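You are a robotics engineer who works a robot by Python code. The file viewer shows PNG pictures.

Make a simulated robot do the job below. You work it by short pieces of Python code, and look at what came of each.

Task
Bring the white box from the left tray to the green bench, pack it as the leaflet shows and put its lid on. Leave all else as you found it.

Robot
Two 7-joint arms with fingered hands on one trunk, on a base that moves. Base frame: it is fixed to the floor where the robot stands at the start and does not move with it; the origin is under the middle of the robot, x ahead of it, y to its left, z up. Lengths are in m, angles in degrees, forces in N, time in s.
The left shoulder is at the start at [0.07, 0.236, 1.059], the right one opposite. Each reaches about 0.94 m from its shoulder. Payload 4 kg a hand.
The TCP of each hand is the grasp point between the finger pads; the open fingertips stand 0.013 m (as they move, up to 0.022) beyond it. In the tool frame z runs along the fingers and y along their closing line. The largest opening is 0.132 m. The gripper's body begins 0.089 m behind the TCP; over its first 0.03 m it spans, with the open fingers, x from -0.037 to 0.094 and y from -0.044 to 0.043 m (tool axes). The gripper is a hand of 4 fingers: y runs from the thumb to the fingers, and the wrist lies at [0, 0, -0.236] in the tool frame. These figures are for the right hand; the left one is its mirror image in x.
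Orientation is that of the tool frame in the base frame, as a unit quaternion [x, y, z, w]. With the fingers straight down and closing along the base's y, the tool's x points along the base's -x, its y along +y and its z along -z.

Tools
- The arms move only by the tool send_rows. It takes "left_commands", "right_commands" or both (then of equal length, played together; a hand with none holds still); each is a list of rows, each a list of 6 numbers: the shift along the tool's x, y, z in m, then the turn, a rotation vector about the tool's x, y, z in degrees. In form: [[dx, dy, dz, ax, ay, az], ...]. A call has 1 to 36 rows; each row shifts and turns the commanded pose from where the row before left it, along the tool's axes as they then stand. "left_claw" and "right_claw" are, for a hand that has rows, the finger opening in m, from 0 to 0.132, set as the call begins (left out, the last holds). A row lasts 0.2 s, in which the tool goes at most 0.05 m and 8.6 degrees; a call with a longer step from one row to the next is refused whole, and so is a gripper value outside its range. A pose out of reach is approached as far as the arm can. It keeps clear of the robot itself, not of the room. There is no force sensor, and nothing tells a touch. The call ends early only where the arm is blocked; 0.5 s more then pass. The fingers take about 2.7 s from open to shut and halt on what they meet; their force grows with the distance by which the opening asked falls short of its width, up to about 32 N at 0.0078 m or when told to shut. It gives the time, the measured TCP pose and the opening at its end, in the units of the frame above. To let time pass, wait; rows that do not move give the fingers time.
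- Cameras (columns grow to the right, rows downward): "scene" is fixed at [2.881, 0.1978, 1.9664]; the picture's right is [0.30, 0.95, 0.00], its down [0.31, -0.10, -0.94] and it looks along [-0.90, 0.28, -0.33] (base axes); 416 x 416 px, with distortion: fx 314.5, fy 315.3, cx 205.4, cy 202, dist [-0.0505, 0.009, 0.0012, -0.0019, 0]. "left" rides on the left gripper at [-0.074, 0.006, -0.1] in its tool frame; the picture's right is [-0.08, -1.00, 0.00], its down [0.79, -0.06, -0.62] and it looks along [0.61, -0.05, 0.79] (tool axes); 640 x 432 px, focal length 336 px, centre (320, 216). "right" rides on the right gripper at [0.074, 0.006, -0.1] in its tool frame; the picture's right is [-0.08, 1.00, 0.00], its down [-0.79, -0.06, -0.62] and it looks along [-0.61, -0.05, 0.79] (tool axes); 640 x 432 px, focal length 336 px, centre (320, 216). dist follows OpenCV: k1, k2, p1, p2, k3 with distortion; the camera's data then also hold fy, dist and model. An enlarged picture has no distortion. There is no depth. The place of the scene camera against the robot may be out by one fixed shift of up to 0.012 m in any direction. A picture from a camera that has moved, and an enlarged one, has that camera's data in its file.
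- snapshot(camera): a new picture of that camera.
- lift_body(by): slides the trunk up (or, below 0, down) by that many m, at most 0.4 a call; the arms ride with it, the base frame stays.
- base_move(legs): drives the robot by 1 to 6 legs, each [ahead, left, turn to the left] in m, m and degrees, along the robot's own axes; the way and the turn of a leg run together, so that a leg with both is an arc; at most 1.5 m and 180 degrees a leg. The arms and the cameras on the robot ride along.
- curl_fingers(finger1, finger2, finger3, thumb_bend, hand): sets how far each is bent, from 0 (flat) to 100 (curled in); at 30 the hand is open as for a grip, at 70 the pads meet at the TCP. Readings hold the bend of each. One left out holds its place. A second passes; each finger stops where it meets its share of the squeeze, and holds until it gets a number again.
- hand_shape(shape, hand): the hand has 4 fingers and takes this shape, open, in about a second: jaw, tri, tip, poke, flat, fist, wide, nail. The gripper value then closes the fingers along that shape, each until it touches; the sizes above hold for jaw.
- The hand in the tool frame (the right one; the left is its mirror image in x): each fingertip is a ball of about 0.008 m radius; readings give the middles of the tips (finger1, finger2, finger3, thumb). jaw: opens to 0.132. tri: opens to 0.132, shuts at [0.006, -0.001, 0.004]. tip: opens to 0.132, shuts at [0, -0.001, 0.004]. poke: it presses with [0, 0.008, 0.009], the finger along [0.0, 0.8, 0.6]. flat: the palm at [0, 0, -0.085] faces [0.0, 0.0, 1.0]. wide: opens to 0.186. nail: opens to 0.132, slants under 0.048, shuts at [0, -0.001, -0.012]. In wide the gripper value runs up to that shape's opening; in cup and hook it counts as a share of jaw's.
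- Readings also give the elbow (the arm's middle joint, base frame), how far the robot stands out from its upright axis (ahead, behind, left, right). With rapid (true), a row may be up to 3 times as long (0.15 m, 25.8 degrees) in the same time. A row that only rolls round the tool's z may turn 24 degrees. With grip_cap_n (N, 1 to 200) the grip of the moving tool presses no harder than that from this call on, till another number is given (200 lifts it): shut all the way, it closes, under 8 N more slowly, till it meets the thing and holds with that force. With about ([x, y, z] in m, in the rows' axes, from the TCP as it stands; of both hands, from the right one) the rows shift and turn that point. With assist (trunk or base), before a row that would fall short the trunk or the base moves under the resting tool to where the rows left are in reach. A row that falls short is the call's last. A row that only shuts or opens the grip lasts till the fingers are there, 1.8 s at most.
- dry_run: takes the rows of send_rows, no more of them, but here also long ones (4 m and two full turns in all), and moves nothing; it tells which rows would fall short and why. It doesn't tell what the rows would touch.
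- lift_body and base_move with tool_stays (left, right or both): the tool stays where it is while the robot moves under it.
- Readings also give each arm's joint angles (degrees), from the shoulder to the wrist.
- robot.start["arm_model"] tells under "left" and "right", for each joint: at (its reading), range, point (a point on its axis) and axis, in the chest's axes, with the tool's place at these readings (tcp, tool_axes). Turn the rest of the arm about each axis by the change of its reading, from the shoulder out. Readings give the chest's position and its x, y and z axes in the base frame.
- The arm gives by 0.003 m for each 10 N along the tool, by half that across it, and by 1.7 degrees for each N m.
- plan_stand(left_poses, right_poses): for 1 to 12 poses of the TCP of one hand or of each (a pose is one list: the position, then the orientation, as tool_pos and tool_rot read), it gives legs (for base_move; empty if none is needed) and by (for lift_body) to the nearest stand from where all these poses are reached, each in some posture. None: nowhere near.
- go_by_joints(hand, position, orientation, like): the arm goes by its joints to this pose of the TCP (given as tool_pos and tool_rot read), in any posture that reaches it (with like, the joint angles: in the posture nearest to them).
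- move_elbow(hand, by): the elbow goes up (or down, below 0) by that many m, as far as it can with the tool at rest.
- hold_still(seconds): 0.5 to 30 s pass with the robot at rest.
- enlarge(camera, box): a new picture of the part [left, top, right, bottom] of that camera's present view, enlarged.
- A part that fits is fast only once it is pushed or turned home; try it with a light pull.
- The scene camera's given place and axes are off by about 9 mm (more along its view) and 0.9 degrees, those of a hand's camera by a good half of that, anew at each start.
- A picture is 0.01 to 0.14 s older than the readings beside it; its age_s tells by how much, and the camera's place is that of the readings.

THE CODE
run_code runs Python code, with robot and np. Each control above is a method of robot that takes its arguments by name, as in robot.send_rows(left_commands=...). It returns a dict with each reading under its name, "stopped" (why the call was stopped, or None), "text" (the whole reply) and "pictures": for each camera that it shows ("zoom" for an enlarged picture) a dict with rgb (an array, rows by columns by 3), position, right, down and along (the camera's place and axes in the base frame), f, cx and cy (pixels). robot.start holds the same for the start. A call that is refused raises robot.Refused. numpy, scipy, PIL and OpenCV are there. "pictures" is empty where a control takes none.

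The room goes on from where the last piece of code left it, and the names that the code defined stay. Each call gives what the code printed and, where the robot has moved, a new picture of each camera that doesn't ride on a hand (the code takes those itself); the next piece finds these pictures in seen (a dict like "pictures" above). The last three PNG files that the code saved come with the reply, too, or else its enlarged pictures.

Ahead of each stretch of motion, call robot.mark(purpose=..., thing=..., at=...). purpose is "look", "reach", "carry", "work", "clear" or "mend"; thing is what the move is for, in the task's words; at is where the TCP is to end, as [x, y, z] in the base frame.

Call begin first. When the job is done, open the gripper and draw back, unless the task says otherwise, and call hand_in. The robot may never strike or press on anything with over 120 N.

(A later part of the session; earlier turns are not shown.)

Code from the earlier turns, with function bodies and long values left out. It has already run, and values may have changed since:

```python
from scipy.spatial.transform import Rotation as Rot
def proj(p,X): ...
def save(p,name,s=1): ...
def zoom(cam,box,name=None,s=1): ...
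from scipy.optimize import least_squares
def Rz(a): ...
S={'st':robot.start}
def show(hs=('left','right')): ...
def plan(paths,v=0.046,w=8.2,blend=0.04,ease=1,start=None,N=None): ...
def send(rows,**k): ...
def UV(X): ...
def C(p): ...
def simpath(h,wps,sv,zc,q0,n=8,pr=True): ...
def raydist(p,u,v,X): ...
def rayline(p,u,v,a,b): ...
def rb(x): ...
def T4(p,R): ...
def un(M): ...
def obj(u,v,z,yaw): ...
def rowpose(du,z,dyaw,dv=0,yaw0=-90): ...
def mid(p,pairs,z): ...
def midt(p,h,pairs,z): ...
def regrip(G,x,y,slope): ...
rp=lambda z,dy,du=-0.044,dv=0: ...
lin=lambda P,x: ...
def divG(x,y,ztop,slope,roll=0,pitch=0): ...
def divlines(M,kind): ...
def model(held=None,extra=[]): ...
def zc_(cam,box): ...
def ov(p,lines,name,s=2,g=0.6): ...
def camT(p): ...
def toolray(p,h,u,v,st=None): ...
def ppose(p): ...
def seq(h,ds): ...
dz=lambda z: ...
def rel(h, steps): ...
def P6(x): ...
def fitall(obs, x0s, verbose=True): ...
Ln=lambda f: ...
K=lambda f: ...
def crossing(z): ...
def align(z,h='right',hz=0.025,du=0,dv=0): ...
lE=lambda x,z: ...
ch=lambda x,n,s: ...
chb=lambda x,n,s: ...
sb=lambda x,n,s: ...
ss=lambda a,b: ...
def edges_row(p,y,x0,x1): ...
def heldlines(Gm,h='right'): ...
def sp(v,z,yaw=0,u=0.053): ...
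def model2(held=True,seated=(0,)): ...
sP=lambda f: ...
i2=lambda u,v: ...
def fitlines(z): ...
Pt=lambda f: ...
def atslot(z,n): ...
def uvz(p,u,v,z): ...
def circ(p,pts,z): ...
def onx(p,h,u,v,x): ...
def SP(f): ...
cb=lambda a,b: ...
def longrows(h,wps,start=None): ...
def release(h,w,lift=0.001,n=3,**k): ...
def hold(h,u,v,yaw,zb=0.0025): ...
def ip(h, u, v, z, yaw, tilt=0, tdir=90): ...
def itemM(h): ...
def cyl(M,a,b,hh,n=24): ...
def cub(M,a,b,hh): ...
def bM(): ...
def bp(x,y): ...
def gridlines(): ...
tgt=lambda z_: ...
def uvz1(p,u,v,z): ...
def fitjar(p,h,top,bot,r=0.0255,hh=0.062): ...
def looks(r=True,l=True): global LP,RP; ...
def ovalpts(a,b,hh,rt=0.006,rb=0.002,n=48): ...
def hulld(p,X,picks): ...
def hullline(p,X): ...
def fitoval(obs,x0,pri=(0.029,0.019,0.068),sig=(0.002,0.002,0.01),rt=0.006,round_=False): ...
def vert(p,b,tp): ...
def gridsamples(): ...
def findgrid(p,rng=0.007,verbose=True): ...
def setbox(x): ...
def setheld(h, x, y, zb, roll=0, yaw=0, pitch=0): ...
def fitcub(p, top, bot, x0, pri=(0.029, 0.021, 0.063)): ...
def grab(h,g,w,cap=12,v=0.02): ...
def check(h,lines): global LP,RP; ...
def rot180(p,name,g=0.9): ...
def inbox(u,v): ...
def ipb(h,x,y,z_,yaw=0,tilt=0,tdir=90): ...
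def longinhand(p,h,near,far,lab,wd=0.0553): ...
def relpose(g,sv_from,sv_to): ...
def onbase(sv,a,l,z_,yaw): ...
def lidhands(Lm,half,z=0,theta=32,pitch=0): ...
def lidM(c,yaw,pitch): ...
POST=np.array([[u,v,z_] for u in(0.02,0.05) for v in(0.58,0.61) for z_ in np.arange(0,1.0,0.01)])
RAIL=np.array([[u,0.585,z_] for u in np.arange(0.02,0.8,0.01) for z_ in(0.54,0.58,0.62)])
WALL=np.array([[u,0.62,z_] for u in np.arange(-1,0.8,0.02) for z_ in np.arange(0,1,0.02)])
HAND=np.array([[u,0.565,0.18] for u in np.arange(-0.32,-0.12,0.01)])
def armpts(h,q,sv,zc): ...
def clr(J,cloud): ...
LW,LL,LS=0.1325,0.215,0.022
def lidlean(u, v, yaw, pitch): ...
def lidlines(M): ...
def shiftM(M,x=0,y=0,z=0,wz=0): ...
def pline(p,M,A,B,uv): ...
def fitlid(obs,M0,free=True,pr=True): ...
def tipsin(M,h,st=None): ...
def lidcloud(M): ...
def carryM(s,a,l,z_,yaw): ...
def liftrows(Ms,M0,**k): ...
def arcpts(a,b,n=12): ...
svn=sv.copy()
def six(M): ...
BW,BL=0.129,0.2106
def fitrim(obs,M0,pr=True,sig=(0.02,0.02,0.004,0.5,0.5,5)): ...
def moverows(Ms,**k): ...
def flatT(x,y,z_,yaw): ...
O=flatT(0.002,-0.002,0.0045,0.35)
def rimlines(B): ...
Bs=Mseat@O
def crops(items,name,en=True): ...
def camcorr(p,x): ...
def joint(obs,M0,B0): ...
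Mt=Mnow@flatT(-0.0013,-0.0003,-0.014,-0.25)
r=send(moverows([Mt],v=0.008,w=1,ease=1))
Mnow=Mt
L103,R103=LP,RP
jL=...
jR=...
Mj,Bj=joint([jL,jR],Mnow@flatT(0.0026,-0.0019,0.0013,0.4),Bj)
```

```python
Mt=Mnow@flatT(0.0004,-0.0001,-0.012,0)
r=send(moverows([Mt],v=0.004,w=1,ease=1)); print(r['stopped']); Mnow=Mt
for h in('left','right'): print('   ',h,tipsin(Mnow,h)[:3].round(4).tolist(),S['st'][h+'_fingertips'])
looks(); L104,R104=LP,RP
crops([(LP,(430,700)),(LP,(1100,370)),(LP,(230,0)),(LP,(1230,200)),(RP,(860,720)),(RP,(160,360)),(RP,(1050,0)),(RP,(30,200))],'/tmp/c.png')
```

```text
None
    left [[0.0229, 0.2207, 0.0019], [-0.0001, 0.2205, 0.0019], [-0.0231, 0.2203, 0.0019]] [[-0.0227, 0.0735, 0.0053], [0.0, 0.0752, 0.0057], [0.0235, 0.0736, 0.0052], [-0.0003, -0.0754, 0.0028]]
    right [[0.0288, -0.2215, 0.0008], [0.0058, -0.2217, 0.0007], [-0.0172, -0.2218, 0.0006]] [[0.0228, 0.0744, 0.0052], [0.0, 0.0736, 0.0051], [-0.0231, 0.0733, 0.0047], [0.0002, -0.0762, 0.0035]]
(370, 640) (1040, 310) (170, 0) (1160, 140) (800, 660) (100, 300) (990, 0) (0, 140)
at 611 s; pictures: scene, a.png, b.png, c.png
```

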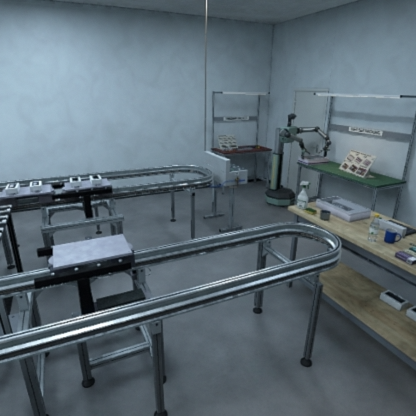

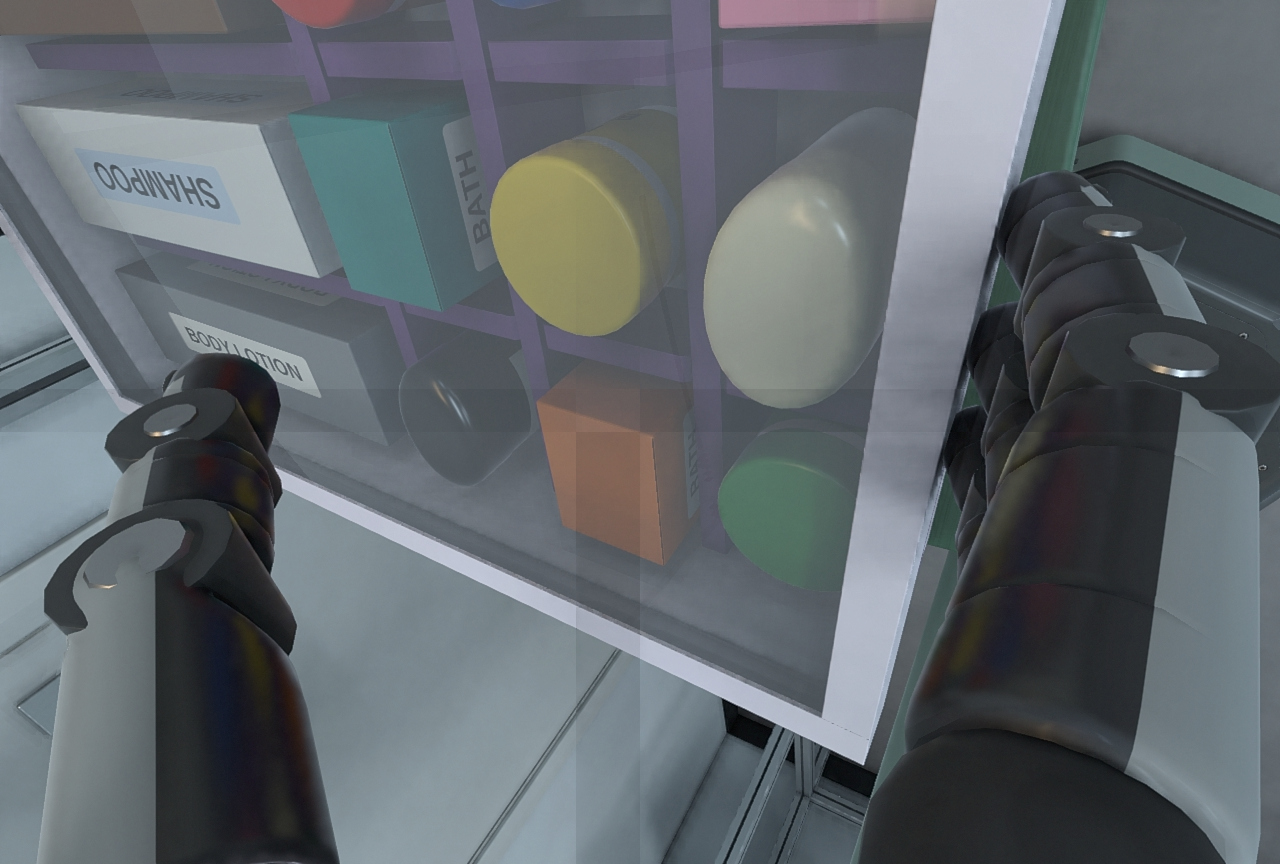

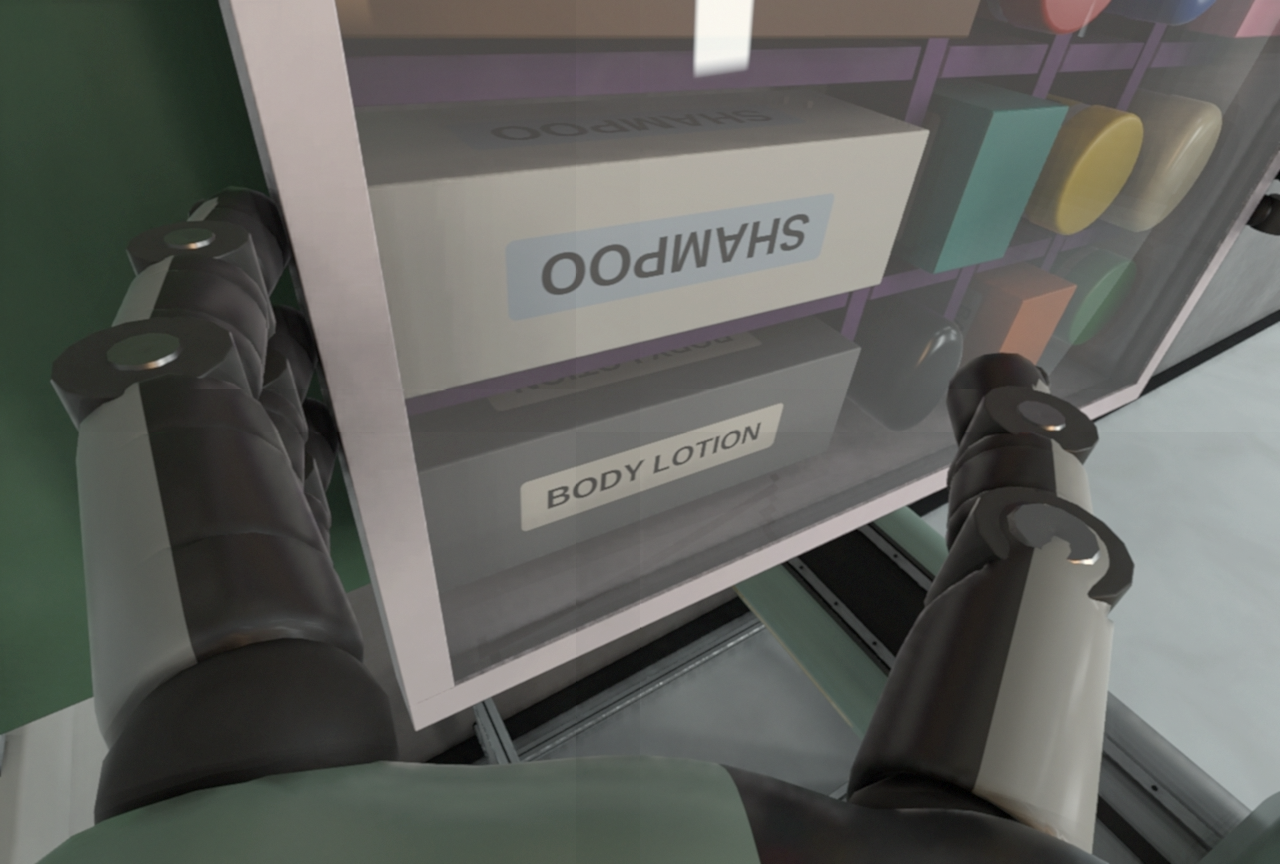

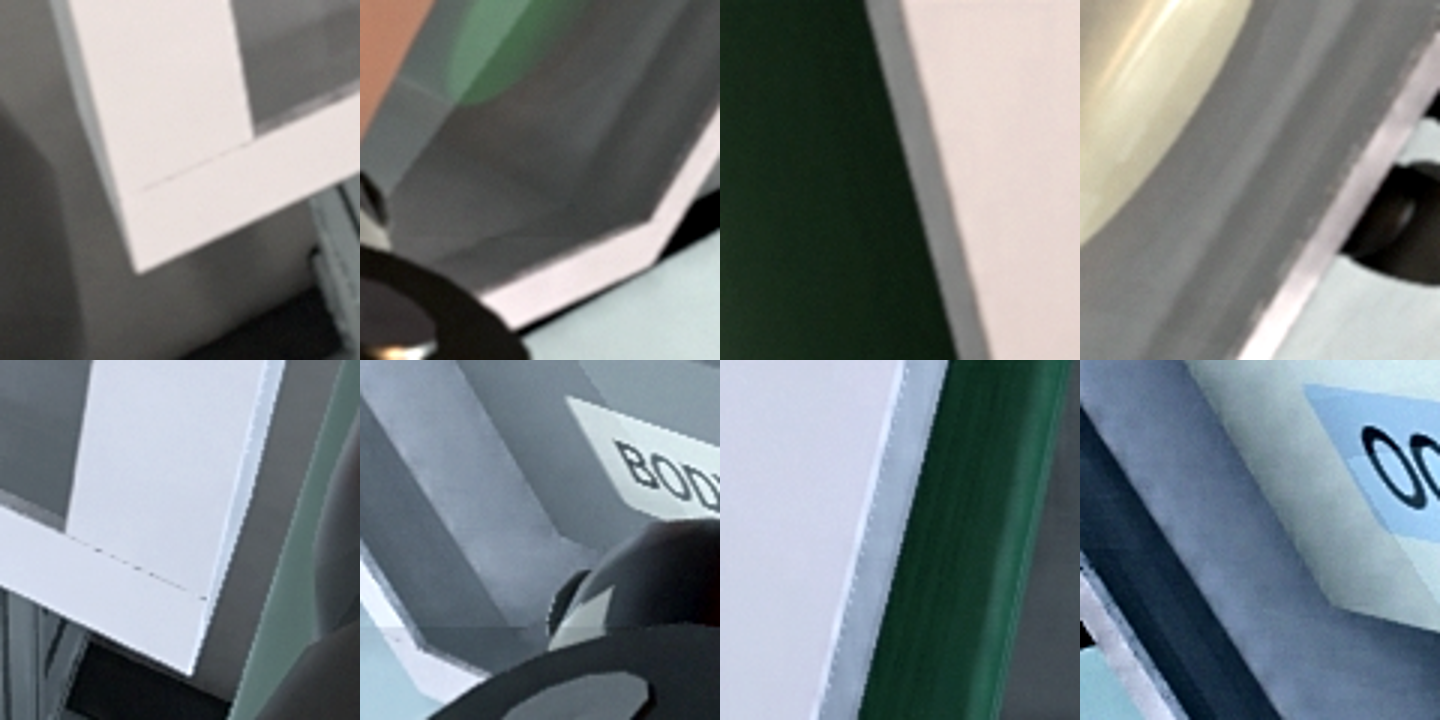

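```python
crops([(LP,(500,630)),(LP,(860,470)),(LP,(1230,120)),(LP,(700,550)),(RP,(770,650)),(RP,(340,460)),(RP,(50,200)),(RP,(560,560)),
       (L103,(500,630)),(L103,(860,470)),(L103,(1230,120)),(L103,(700,550)),(R103,(770,650)),(R103,(340,460)),(R103,(50,200)),(R103,(560,560))],'/tmp/c.png')
```

```text
(440, 570) (800, 410) (1160, 60) (640, 490) (710, 590) (280, 400) (0, 140) (500, 500) (440, 570) (800, 410) (1160, 60) (640, 490) (710, 590) (280, 400) (0, 140) (500, 500)
at 611 s; pictures: c.png
```

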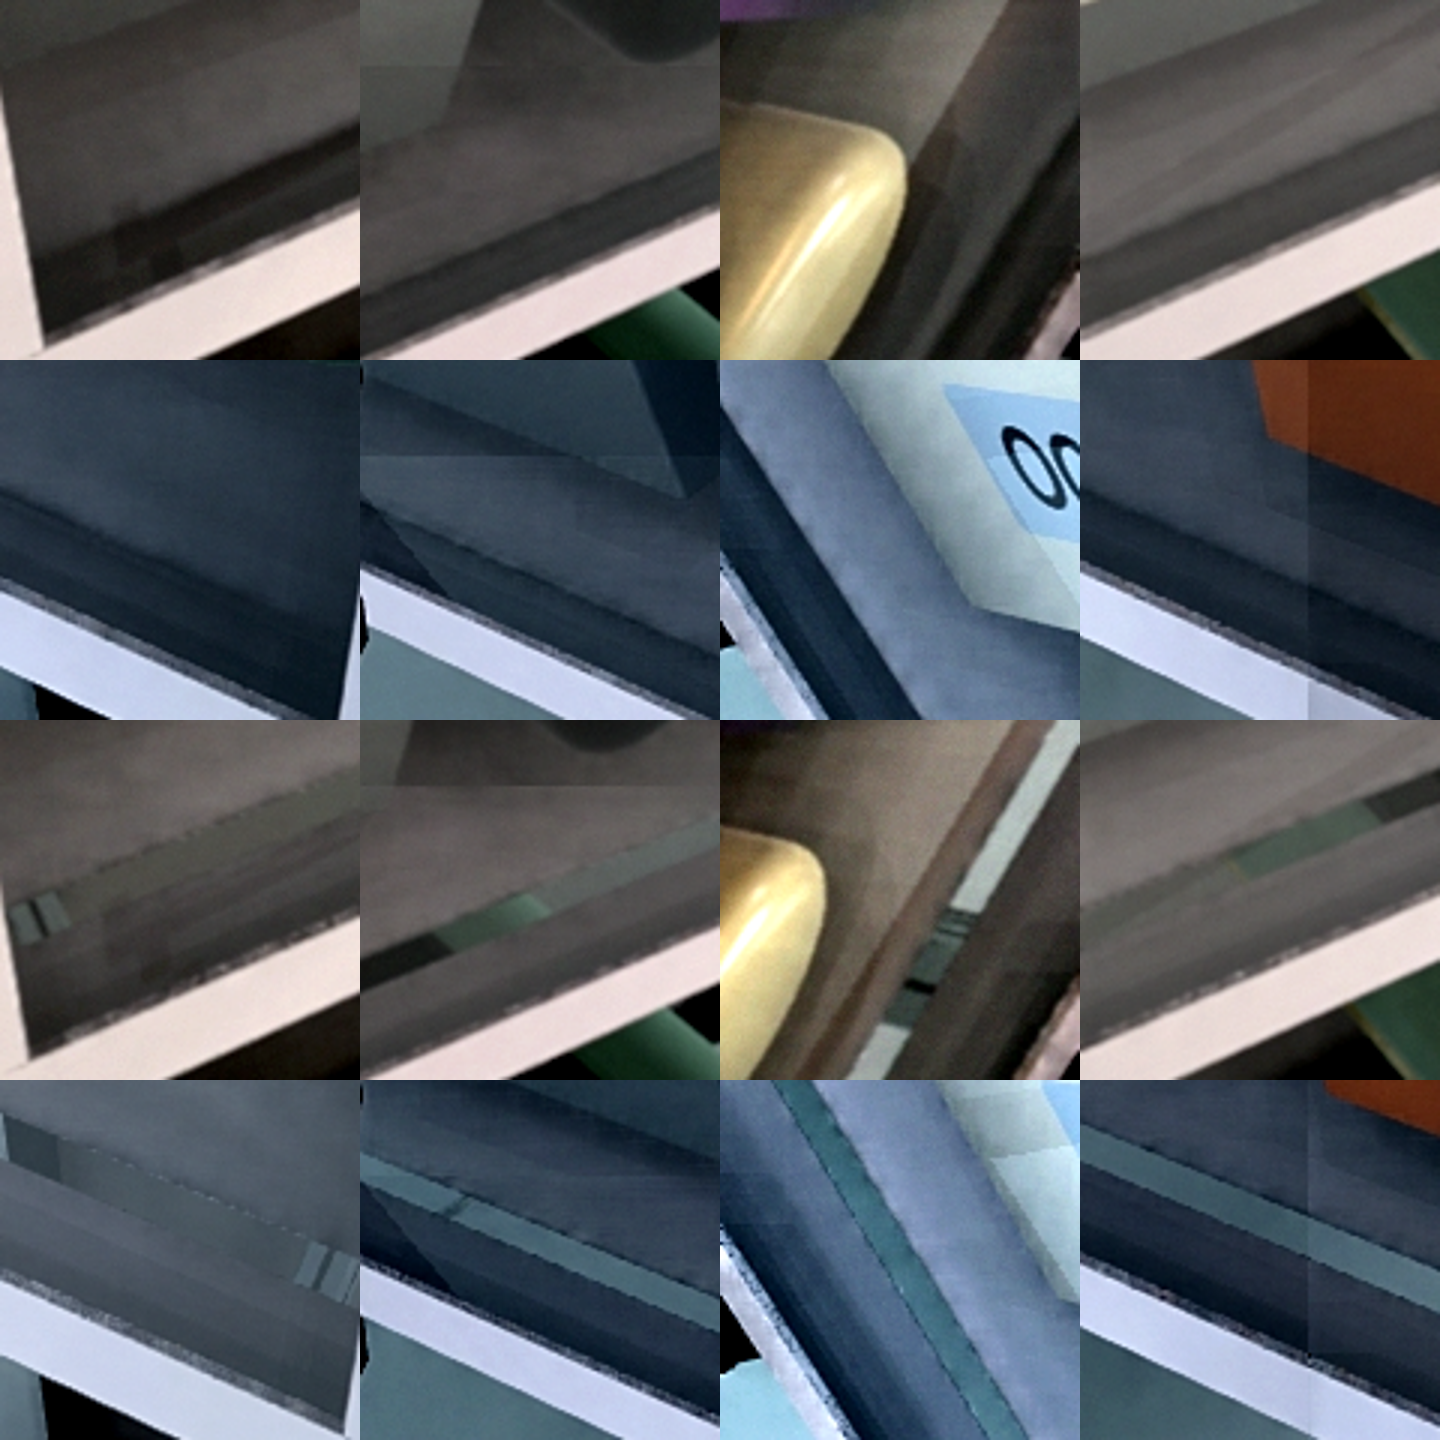

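```python
robot.mark(purpose='work',thing='lid',at=lidhands(Mnow@flatT(0,0,-0.016,0),0.208)['right'][0].tolist())
Mt=Mnow@flatT(0,0,-0.016,0)
r=send(moverows([Mt],v=0.005,w=1,ease=1)); print(r['stopped']); Mnow=Mt
for h in('left','right'): print('   ',h,tipsin(Mnow,h)[:3].round(4).tolist(),S['st'][h+'_fingertips'])
print(UV(Mnow[:3,3]))
looks(); L105,R105=LP,RP
crops([(LP,(430,700)),(LP,(1100,370)),(LP,(230,0)),(LP,(1230,200)),(RP,(860,720)),(RP,(160,360)),(RP,(1050,0)),(RP,(30,200)),
       (LP,(500,630)),(LP,(860,470)),(LP,(1230,120)),(LP,(700,550)),(RP,(770,650)),(RP,(340,460)),(RP,(50,200)),(RP,(560,560))],'/tmp/c.png')
```

```text
None
    left [[0.0244, 0.2211, 0.0038], [0.0014, 0.2208, 0.0038], [-0.0216, 0.2206, 0.0037]] [[-0.023, 0.0736, 0.0051], [-0.0001, 0.0735, 0.006], [0.023, 0.0726, 0.0051], [-0.0003, -0.0754, 0.0028]]
    right [[0.0291, -0.2229, 0.0022], [0.0061, -0.2231, 0.0021], [-0.0169, -0.2233, 0.002]] [[0.0228, 0.0744, 0.0052], [0.0, 0.0736, 0.0051], [-0.0227, 0.0739, 0.0063], [0.0002, -0.0762, 0.0035]]
[0.1456 0.2213 0.0661]
(370, 640) (1040, 310) (170, 0) (1160, 140) (800, 660) (100, 300) (990, 0) (0, 140) (440, 570) (800, 410) (1160, 60) (640, 490) (710, 590) (280, 400) (0, 140) (500, 500)
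at 612 s; pictures: scene, a.png, b.png, c.png
```

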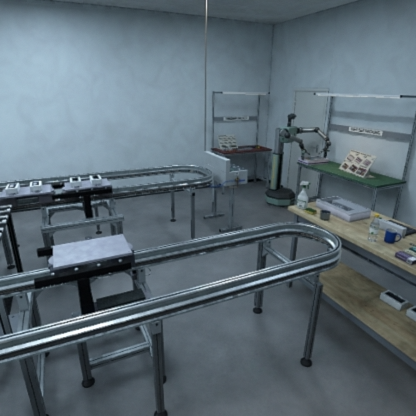

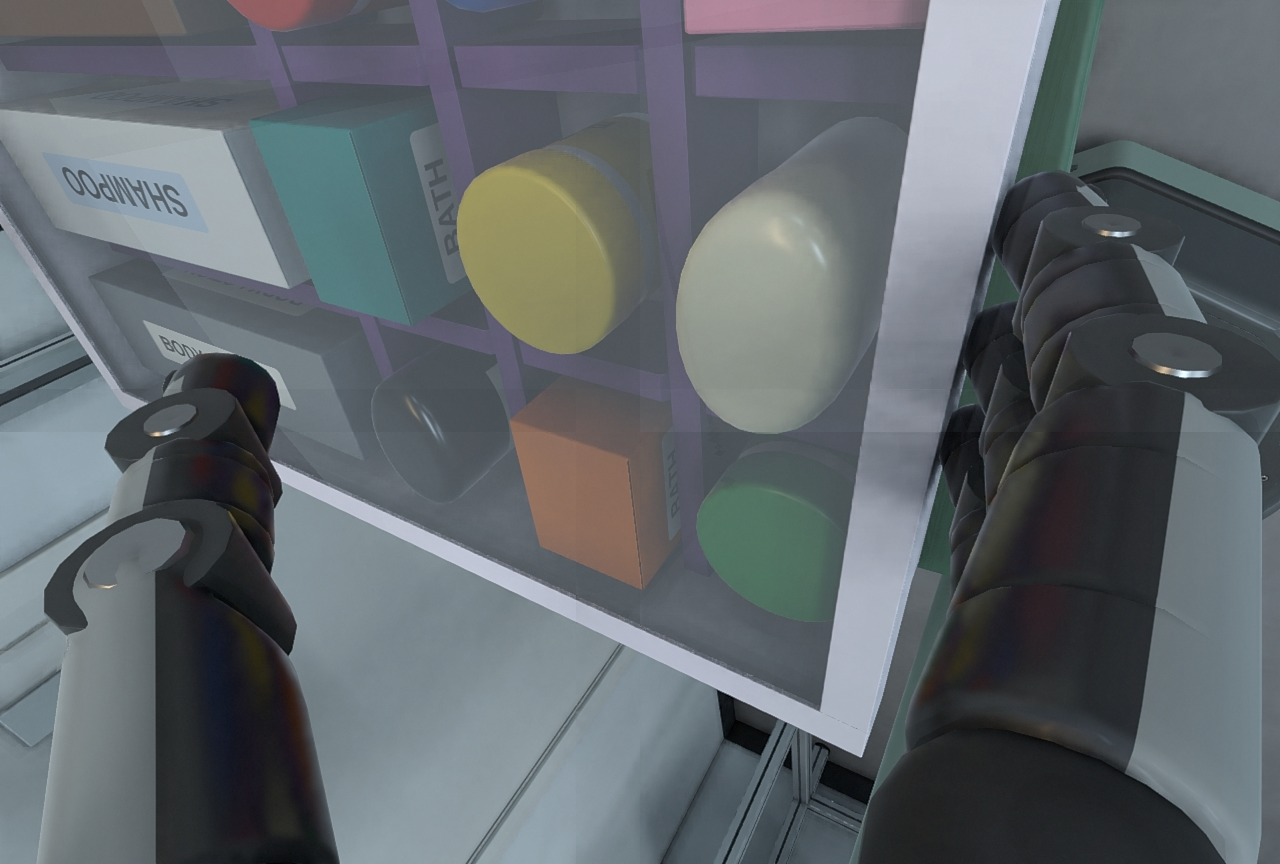

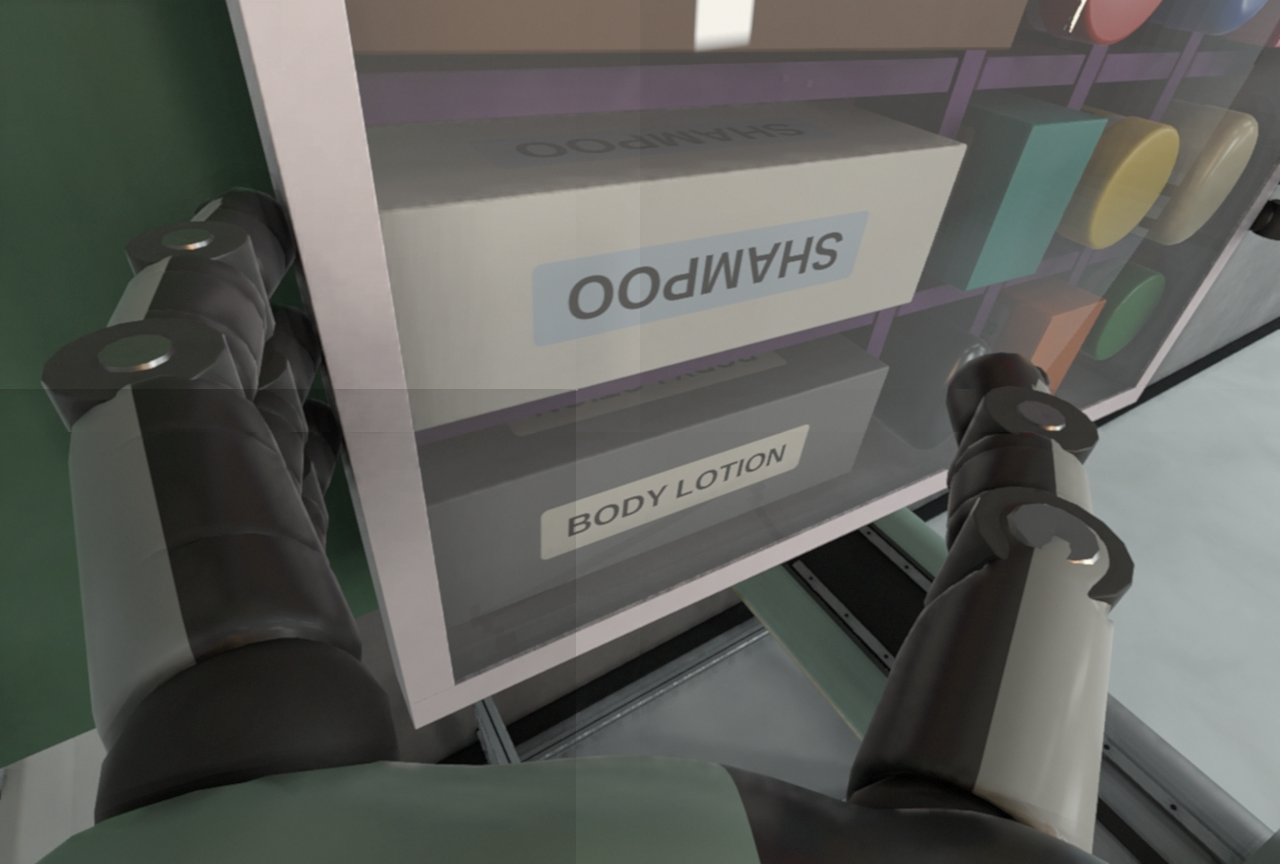

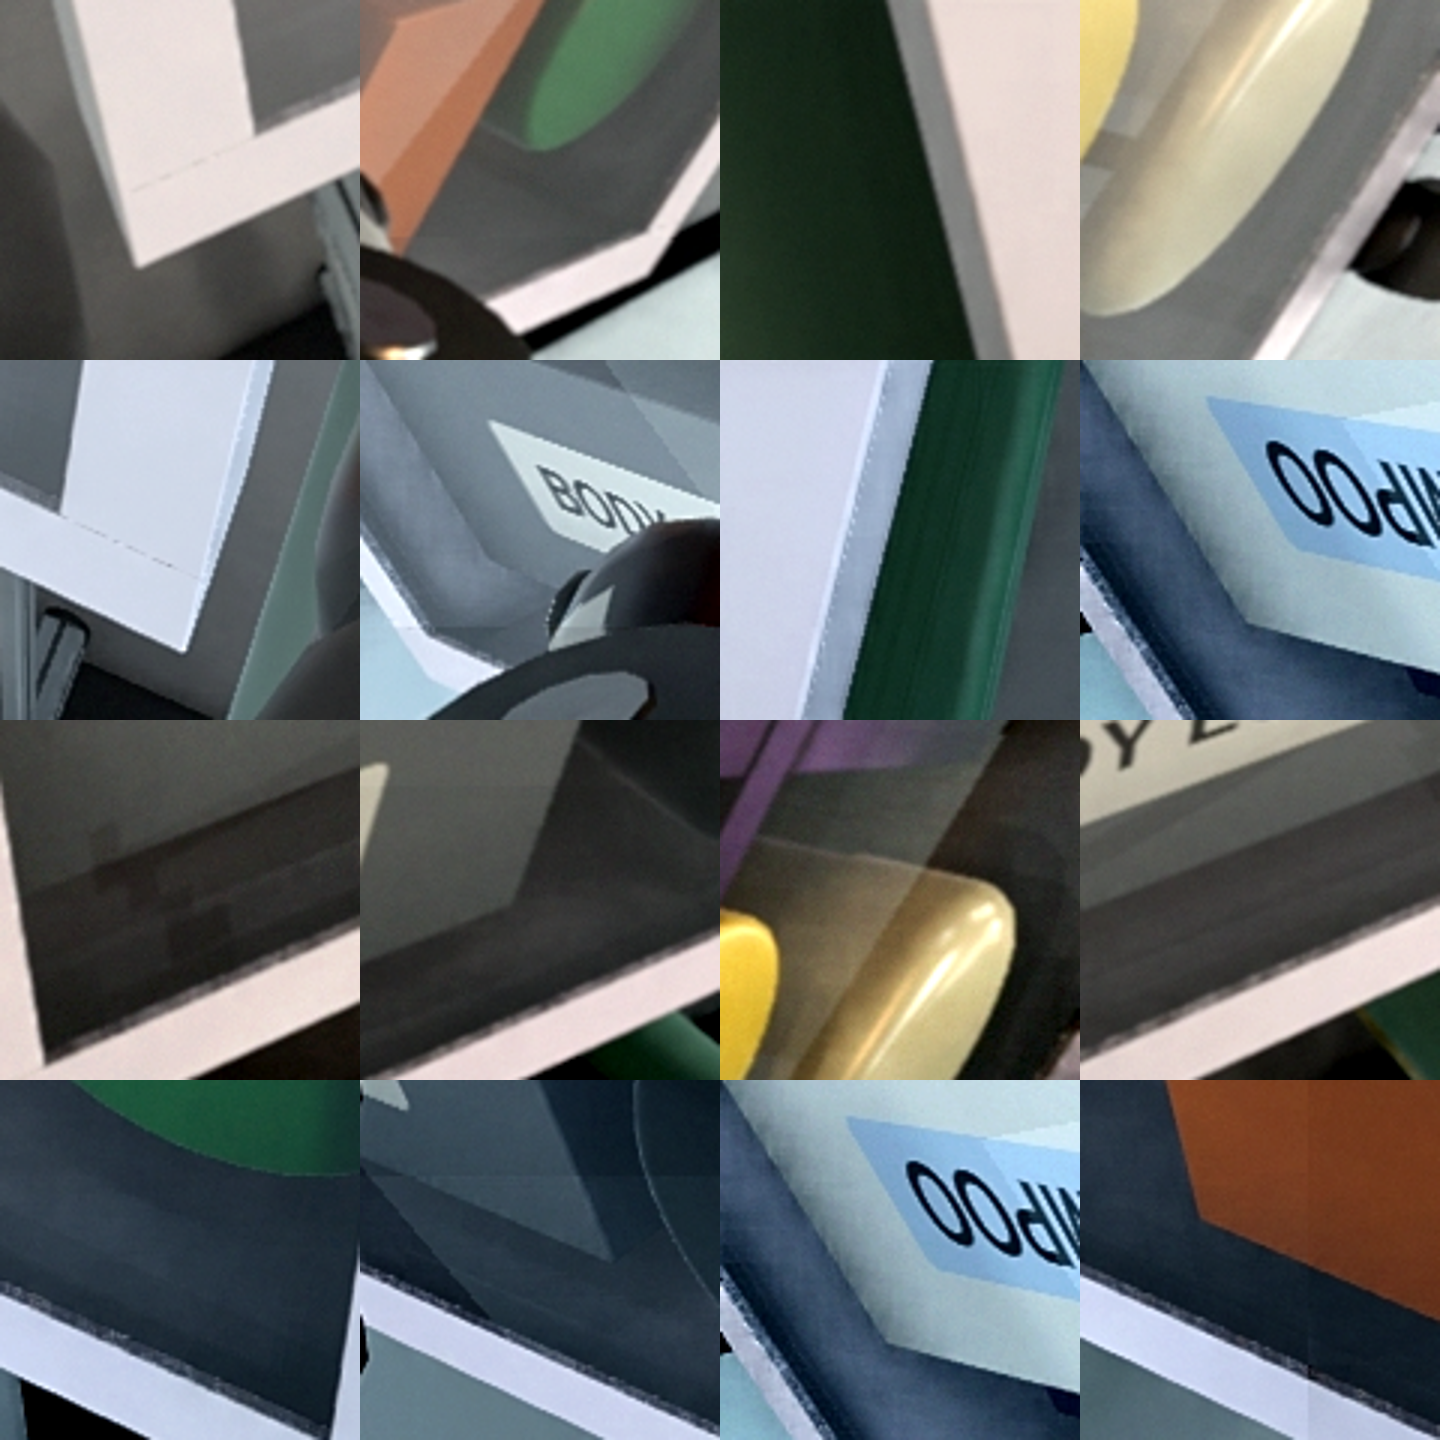

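```python
oL=(LP,[((-1,1,0),(416.3,729.3)),((-1,-1,0),(1136,401.7))],[((1,0),(237,0)),((1,1),(225.5,0)),((-1,0),(1229,260))])
oR=(RP,[((-1,-1,0),(862,757.3)),((-1,1,0),(127,410))],[((-1,0),(1046,0)),((-1,1),(1059.5,0)),((1,0),(0,218))])
Ms=fitlid([oL,oR],Mnow@flatT(0.003,-0.002,0.006,0.4))
print('lid top z',UV((Ms@[0,0,0.0115,1])[:3]),'in box',six(np.linalg.inv(Bj)@Ms))
print([UV((Ms@[a*LW,b*LL,0.0115,1])[:3]).round(4).tolist() for a in(-1,1) for b in(-1,1)])
# box content as a common reference: triangulate the same corners in the last two picture pairs
def tri(obs):
    A=np.zeros((3,3)); b=np.zeros(3)
    for p,(u,v) in obs:
        d=np.array(p['along'])+np.array(p['right'])*(u-p['cx'])/p['f']+np.array(p['down'])*(v-p['cy'])/p['f']; d/=np.linalg.norm(d)
        Q=np.eye(3)-np.outer(d,d); A+=Q; b+=Q@np.array(p['position'])
    return np.linalg.solve(A,b)
for nm,l,r_ in [('white corner inner',(966,144),(219,130)),('white corner outer',(913,303),(287,288)),('teal',(1107,118),(351,128)),('teal2',(966,291),(322,303))]:
    X=tri([(LP,l),(RP,r_)]); print(nm,UV(X).round(4),'under lid top',round(0.0115-(np.linalg.inv(Ms)@np.r_[X,1])[2],4))
for nm,l,r_ in [('white corner inner',(901,124),(297,115)),('white corner outer',(859,274),(348,265))]:
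    X=tri([(L103,l),(R103,r_)]); print('before',nm,UV(X).round(4),'under rim',round(0.0085-(np.linalg.inv(Bj)@np.r_[X,1])[2],4))
```

```text
[-0.0023  0.001   0.0013  0.0187 -0.8128  0.0126  0.1325  0.2137  0.022 ] [ 0.4  1.8  0.1 -0.2 -0.2  0.1 -0.7 -0.4 -0.6  1.3 -2.2 -0.3  0.1 -0.5  0.  -0.6  0. ]
lid top z [0.146  0.2202 0.0849] in box [-2.5  0.7  1.3 -0.  -0.7 -0. ]
[[-0.0063, 0.0187, 0.0829], [0.0345, 0.4468, 0.0831], [0.2575, -0.0064, 0.0867], [0.2983, 0.4217, 0.0868]]
white corner inner [0.1744 0.2359 0.069 ] under lid top 0.0162
white corner outer [0.1194 0.24   0.0694] under lid top 0.0151
teal [0.1725 0.1649 0.072 ] under lid top 0.0134
teal2 [0.1179 0.2147 0.0727] under lid top 0.0118
before white corner inner [0.175  0.2337 0.0673] under rim 0.0134
before white corner outer [0.1203 0.2388 0.0683] under rim 0.0123
at 612 s; pictures: none, as the robot has not moved
```

```python
robot.mark(purpose='work',thing='lid',at=lidhands(Mnow@flatT(0,0,-0.003,0),0.208)['right'][0].tolist())
dn=moverows([Mnow@flatT(0,0,-0.003,0)],v=0.004,w=1,ease=1)
r=send({k:v+[[0]*6] for k,v in dn.items()}); print(r['stopped']); Mnow=Mnow@flatT(0,0,-0.003,0)
for h in('left','right'): print('   ',h,tipsin(Mnow,h)[:3].round(4).tolist())
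start=lidhands(Mnow,0.208)
Mend=lidM(Mnow[:3,3]+Rz(svn[2])@[-0.045,-0.05,0.17],svn[2]-17,0)
WP={h:[lidhands(shiftM(Mnow,0,0,0.005),0.214)[h],lidhands(shiftM(Mnow,0,0,0.009),0.230)[h],lidhands(shiftM(Mnow,0,0,0.05),0.232)[h],lidhands(Mend,0.225)[h]] for h in('left','right')}
for h in WP:
    q=S['st'][h+'_joint angles']
    for w_ in WP[h]:
        q=simpath(h,[w_],svn,1.324,q,n=4,pr=False); J=armpts(h,q,svn,1.324)
        print(h,q.round(0),np.linalg.norm(J[-1]-UV(w_[0])).round(4),J[3].round(2),[float(round(clr(J,c_),3)) for c_ in(POST,RAIL,WALL,HAND)])
rowsD1=plan({h:WP[h][:2] for h in WP},v=0.008,w=2,ease=1,blend=0.003,start=start)
rowsD2=plan({h:WP[h][2:] for h in WP},v=0.03,w=3,ease=2,blend=0.03,start={h:WP[h][1] for h in WP})
rowsD={k:rowsD1[k]+rowsD2[k] for k in rowsD1}; print(len(rowsD['left_commands']))
print(robot.dry_run(**rowsD)['text'][:100])
```

```text
None
    left [[0.0253, 0.2206, 0.0034], [0.0023, 0.2205, 0.0033], [-0.0207, 0.2203, 0.0032]]
    right [[0.0289, -0.2243, 0.0047], [0.0059, -0.2245, 0.0046], [-0.0171, -0.2247, 0.0046]]
left [  99.   26. -136.   61.  -42.   57. -157.] 0.0 [-0.1   0.46  0.51] [0.051, 0.088, 0.064, 0.263]
left [  99.   25. -138.   58.  -42.   60. -158.] 0.0 [-0.1   0.46  0.51] [0.044, 0.085, 0.047, 0.263]
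left [ 104.   26. -139.   60.  -44.   62. -158.] 0.0 [-0.11  0.46  0.53] [0.042, 0.067, 0.045, 0.279]
left [ 120.   42. -125.   92.  -52.   47. -137.] 0.0 [-0.2   0.52  0.6 ] [0.063, 0.07, 0.045, 0.303]
right [  94.   52. -116.  124.  -36.  -12.  -91.] 0.0 [ 0.11 -0.37  0.48] [0.486, 0.626, 0.52, 0.532]
right [  95.   55. -117.  125.  -37.  -11.  -92.] 0.0 [ 0.11 -0.38  0.48] [0.501, 0.638, 0.536, 0.544]
right [ 100.   56. -115.  128.  -42.   -8.  -88.] 0.0 [ 0.1  -0.39  0.5 ] [0.503, 0.62, 0.538, 0.543]
right [ 116.   68. -108.  131.  -56.   16.  -93.] 0.0 [ 0.05 -0.45  0.54] [0.559, 0.614, 0.594, 0.602]
14
every row is in reach
left fingertips at the last pose, as now bent (base frame): [[-1.558, 3.674, 1
at 613 s; pictures: scene
```

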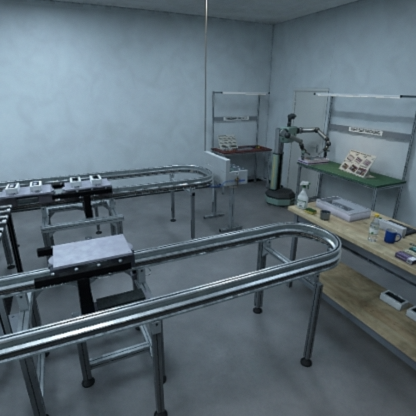

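```python
Mend=lidM(Mnow[:3,3]+Rz(svn[2])@[-0.015,-0.075,0.165],svn[2]-22,0)
WP={h:[lidhands(shiftM(Mnow,0,0,0.0035),0.215)[h],lidhands(shiftM(Mnow,0,0,0.008),0.229)[h],lidhands(shiftM(Mnow,0,0,0.055),0.229)[h],lidhands(Mend,0.215)[h]] for h in('left','right')}
ok=True
for h in WP:
    q=S['st'][h+'_joint angles']
    for w_ in WP[h]:
        q=simpath(h,[w_],svn,1.324,q,n=4,pr=False); J=armpts(h,q,svn,1.324); c_=[float(round(clr(J,c_),3)) for c_ in(POST,RAIL,WALL,HAND)]
    print(h,q.round(0),J[3].round(2),c_); ok&=min(c_)>0.055
rowsD1=plan({h:WP[h][:2] for h in WP},v=0.008,w=2,ease=1,blend=0.003,start=start)
rowsD2=plan({h:WP[h][2:] for h in WP},v=0.03,w=3,ease=2,blend=0.03,start={h:WP[h][1] for h in WP})
rowsD={k:rowsD1[k]+rowsD2[k] for k in rowsD1}
if ok:
    robot.mark(purpose='clear',thing='lid',at=WP['right'][-1][0].tolist())
    r=send(rowsD); print(r['stopped']); show(); looks(); L106,R106=LP,RP
```

```text
left [ 116.   30. -126.   79.  -52.   54. -142.] [-0.14  0.47  0.6 ] [0.083, 0.088, 0.086, 0.352]
right [ 116.   68. -108.  129.  -56.   14.  -91.] [ 0.05 -0.45  0.54] [0.566, 0.619, 0.597, 0.614]
None
left [-1.5149, 3.5947, 1.1165] [-0.052, 0.961, -0.273, 0.014] w 0.1311 q [116.5, 30.6, -125.4, 80.6, -51.3, 52.9, -141.2] elb [-1.8451, 3.7204, 1.4475]
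right [-1.4716, 3.2695, 1.1195] [0.96, 0.053, -0.014, -0.274] w 0.1318 q [116.9, 68.5, -108.7, 128.5, -56.5, 14.5, -92.1] elb [-1.5256, 2.824, 1.3854]
base [-1.9734, 3.2061, 28.2] chest [-1.9689, 3.2088, 1.323] out [0.71, 0.288, 0.475, 0.623] t 616.3
at 616 s; pictures: scene, a.png, b.png
```

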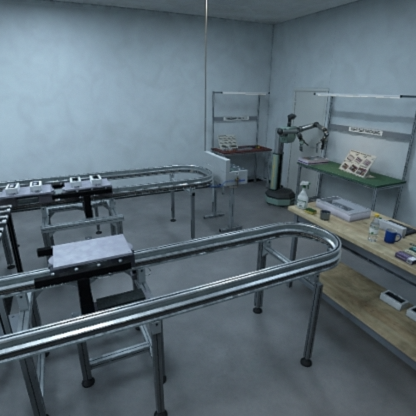

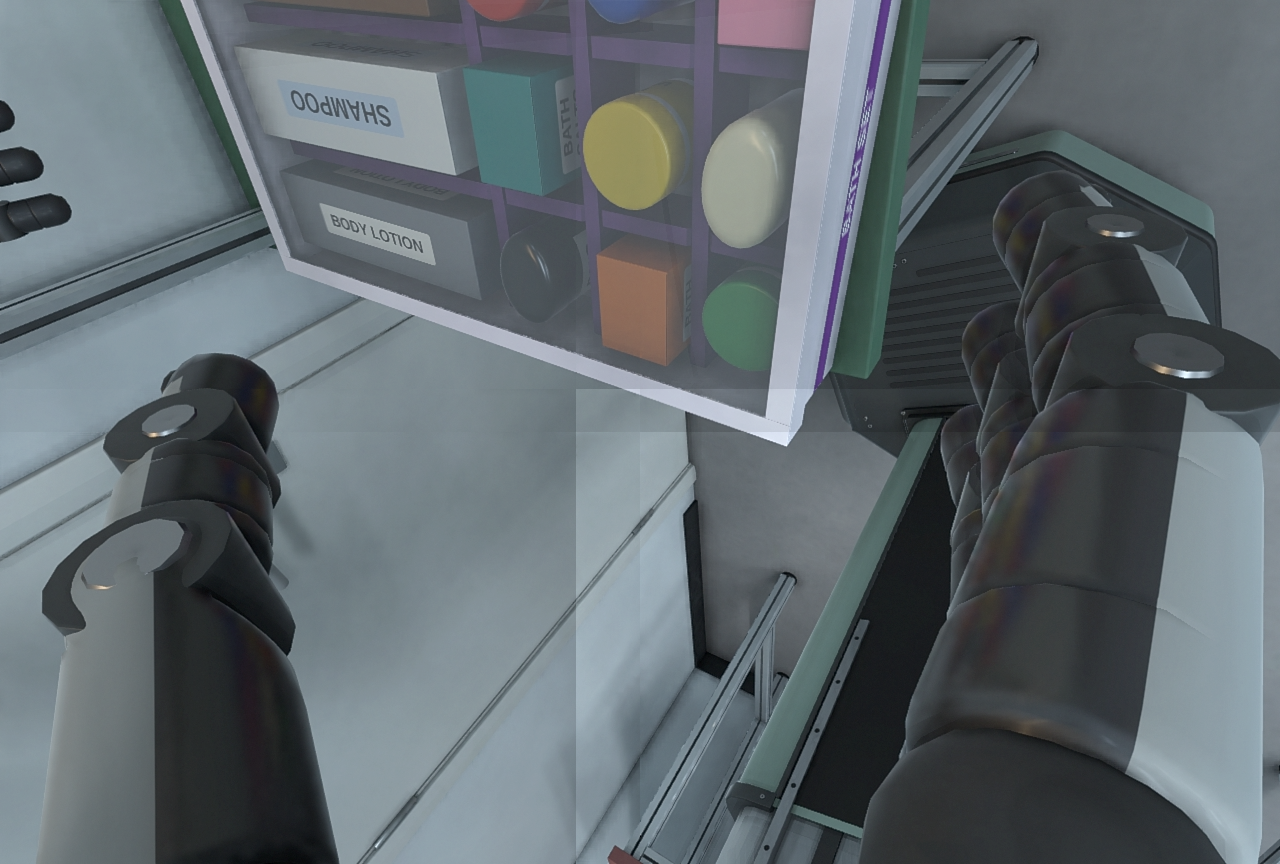

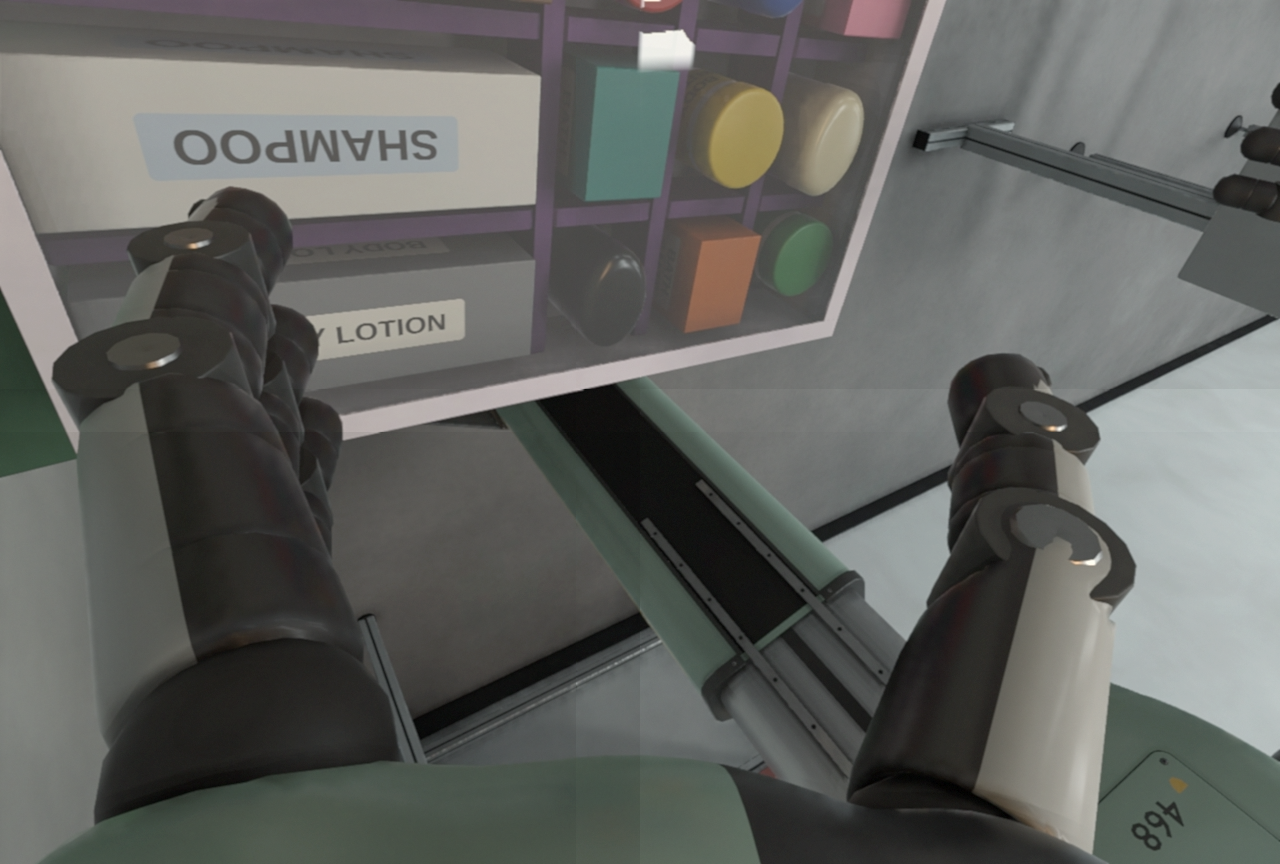

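```python
oL=(LP,[((-1,-1,0),(832,336))],[((-1,0),(946,0)),((1,0),(0,287))])
oR=(RP,[((-1,-1,0),(787,446)),((-1,1,0),(287,268)),((-1,-1,1),(803,428))],[((-1,0),(848,0)),((-1,1),(876,0)),((1,0),(187,0))])
Mf=fitlid([oL,oR],Ms,False)
print([UV((Mf@[a*LW,b*LL,0.0115,1])[:3]).round(4).tolist() for a in(-1,1) for b in(-1,1)])
z1=zoom('scene',[285,135,345,185]); save(z1,'/tmp/a.png',2)
z2=zoom('scene',[270,95,410,215]); save(z2,'/tmp/b.png',2)
z3=zoom('right',[370,0,490,110]); save(z3,'/tmp/c.png',1)
```

```text
[ 0.0045 -0.0002 -0.0003 -0.6676  0.3432  0.2368  0.1325  0.2149  0.0223] [ 1.5 -1.2 -0.9  3.2 -0.2  1.7  2.7  0.3 -0.1 -1.3 -4.1  1.6 -0.2  0.  -1.3  0.1]
[[-0.0009, 0.0176, 0.086], [0.0381, 0.4458, 0.0811], [0.263, -0.0064, 0.0882], [0.302, 0.4218, 0.0833]]
at 616 s; pictures: a.png, b.png, c.png
```

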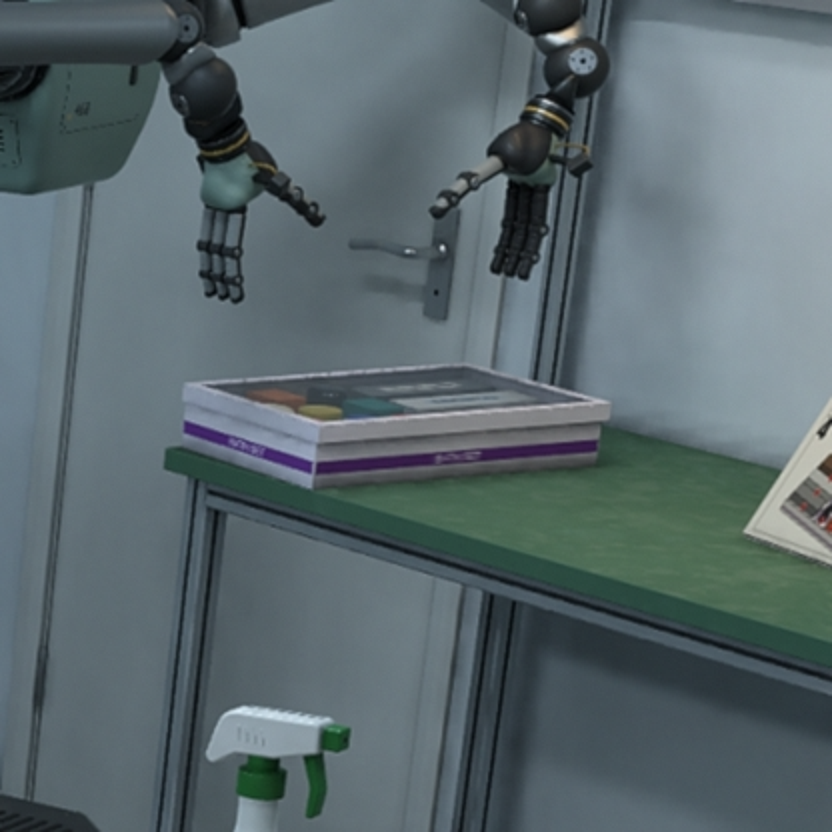

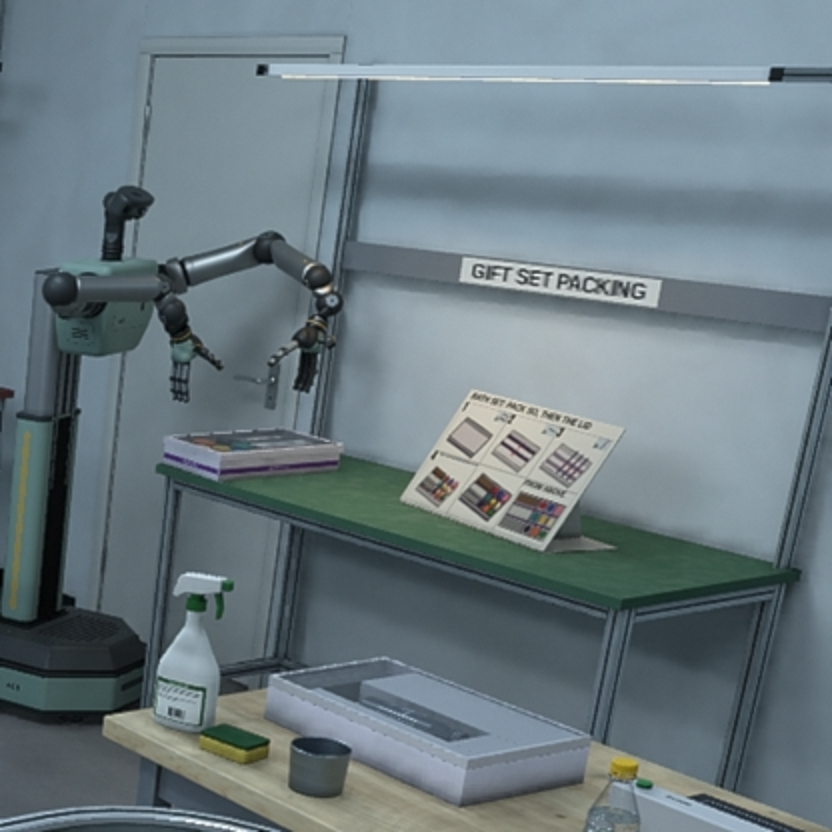

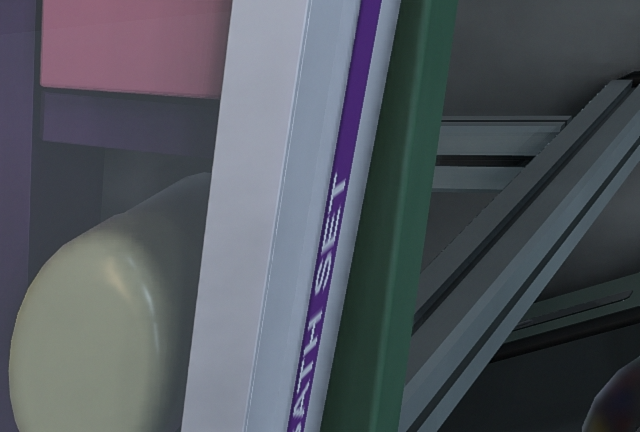

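Request:
hand_in()

```text
Handed in.
```

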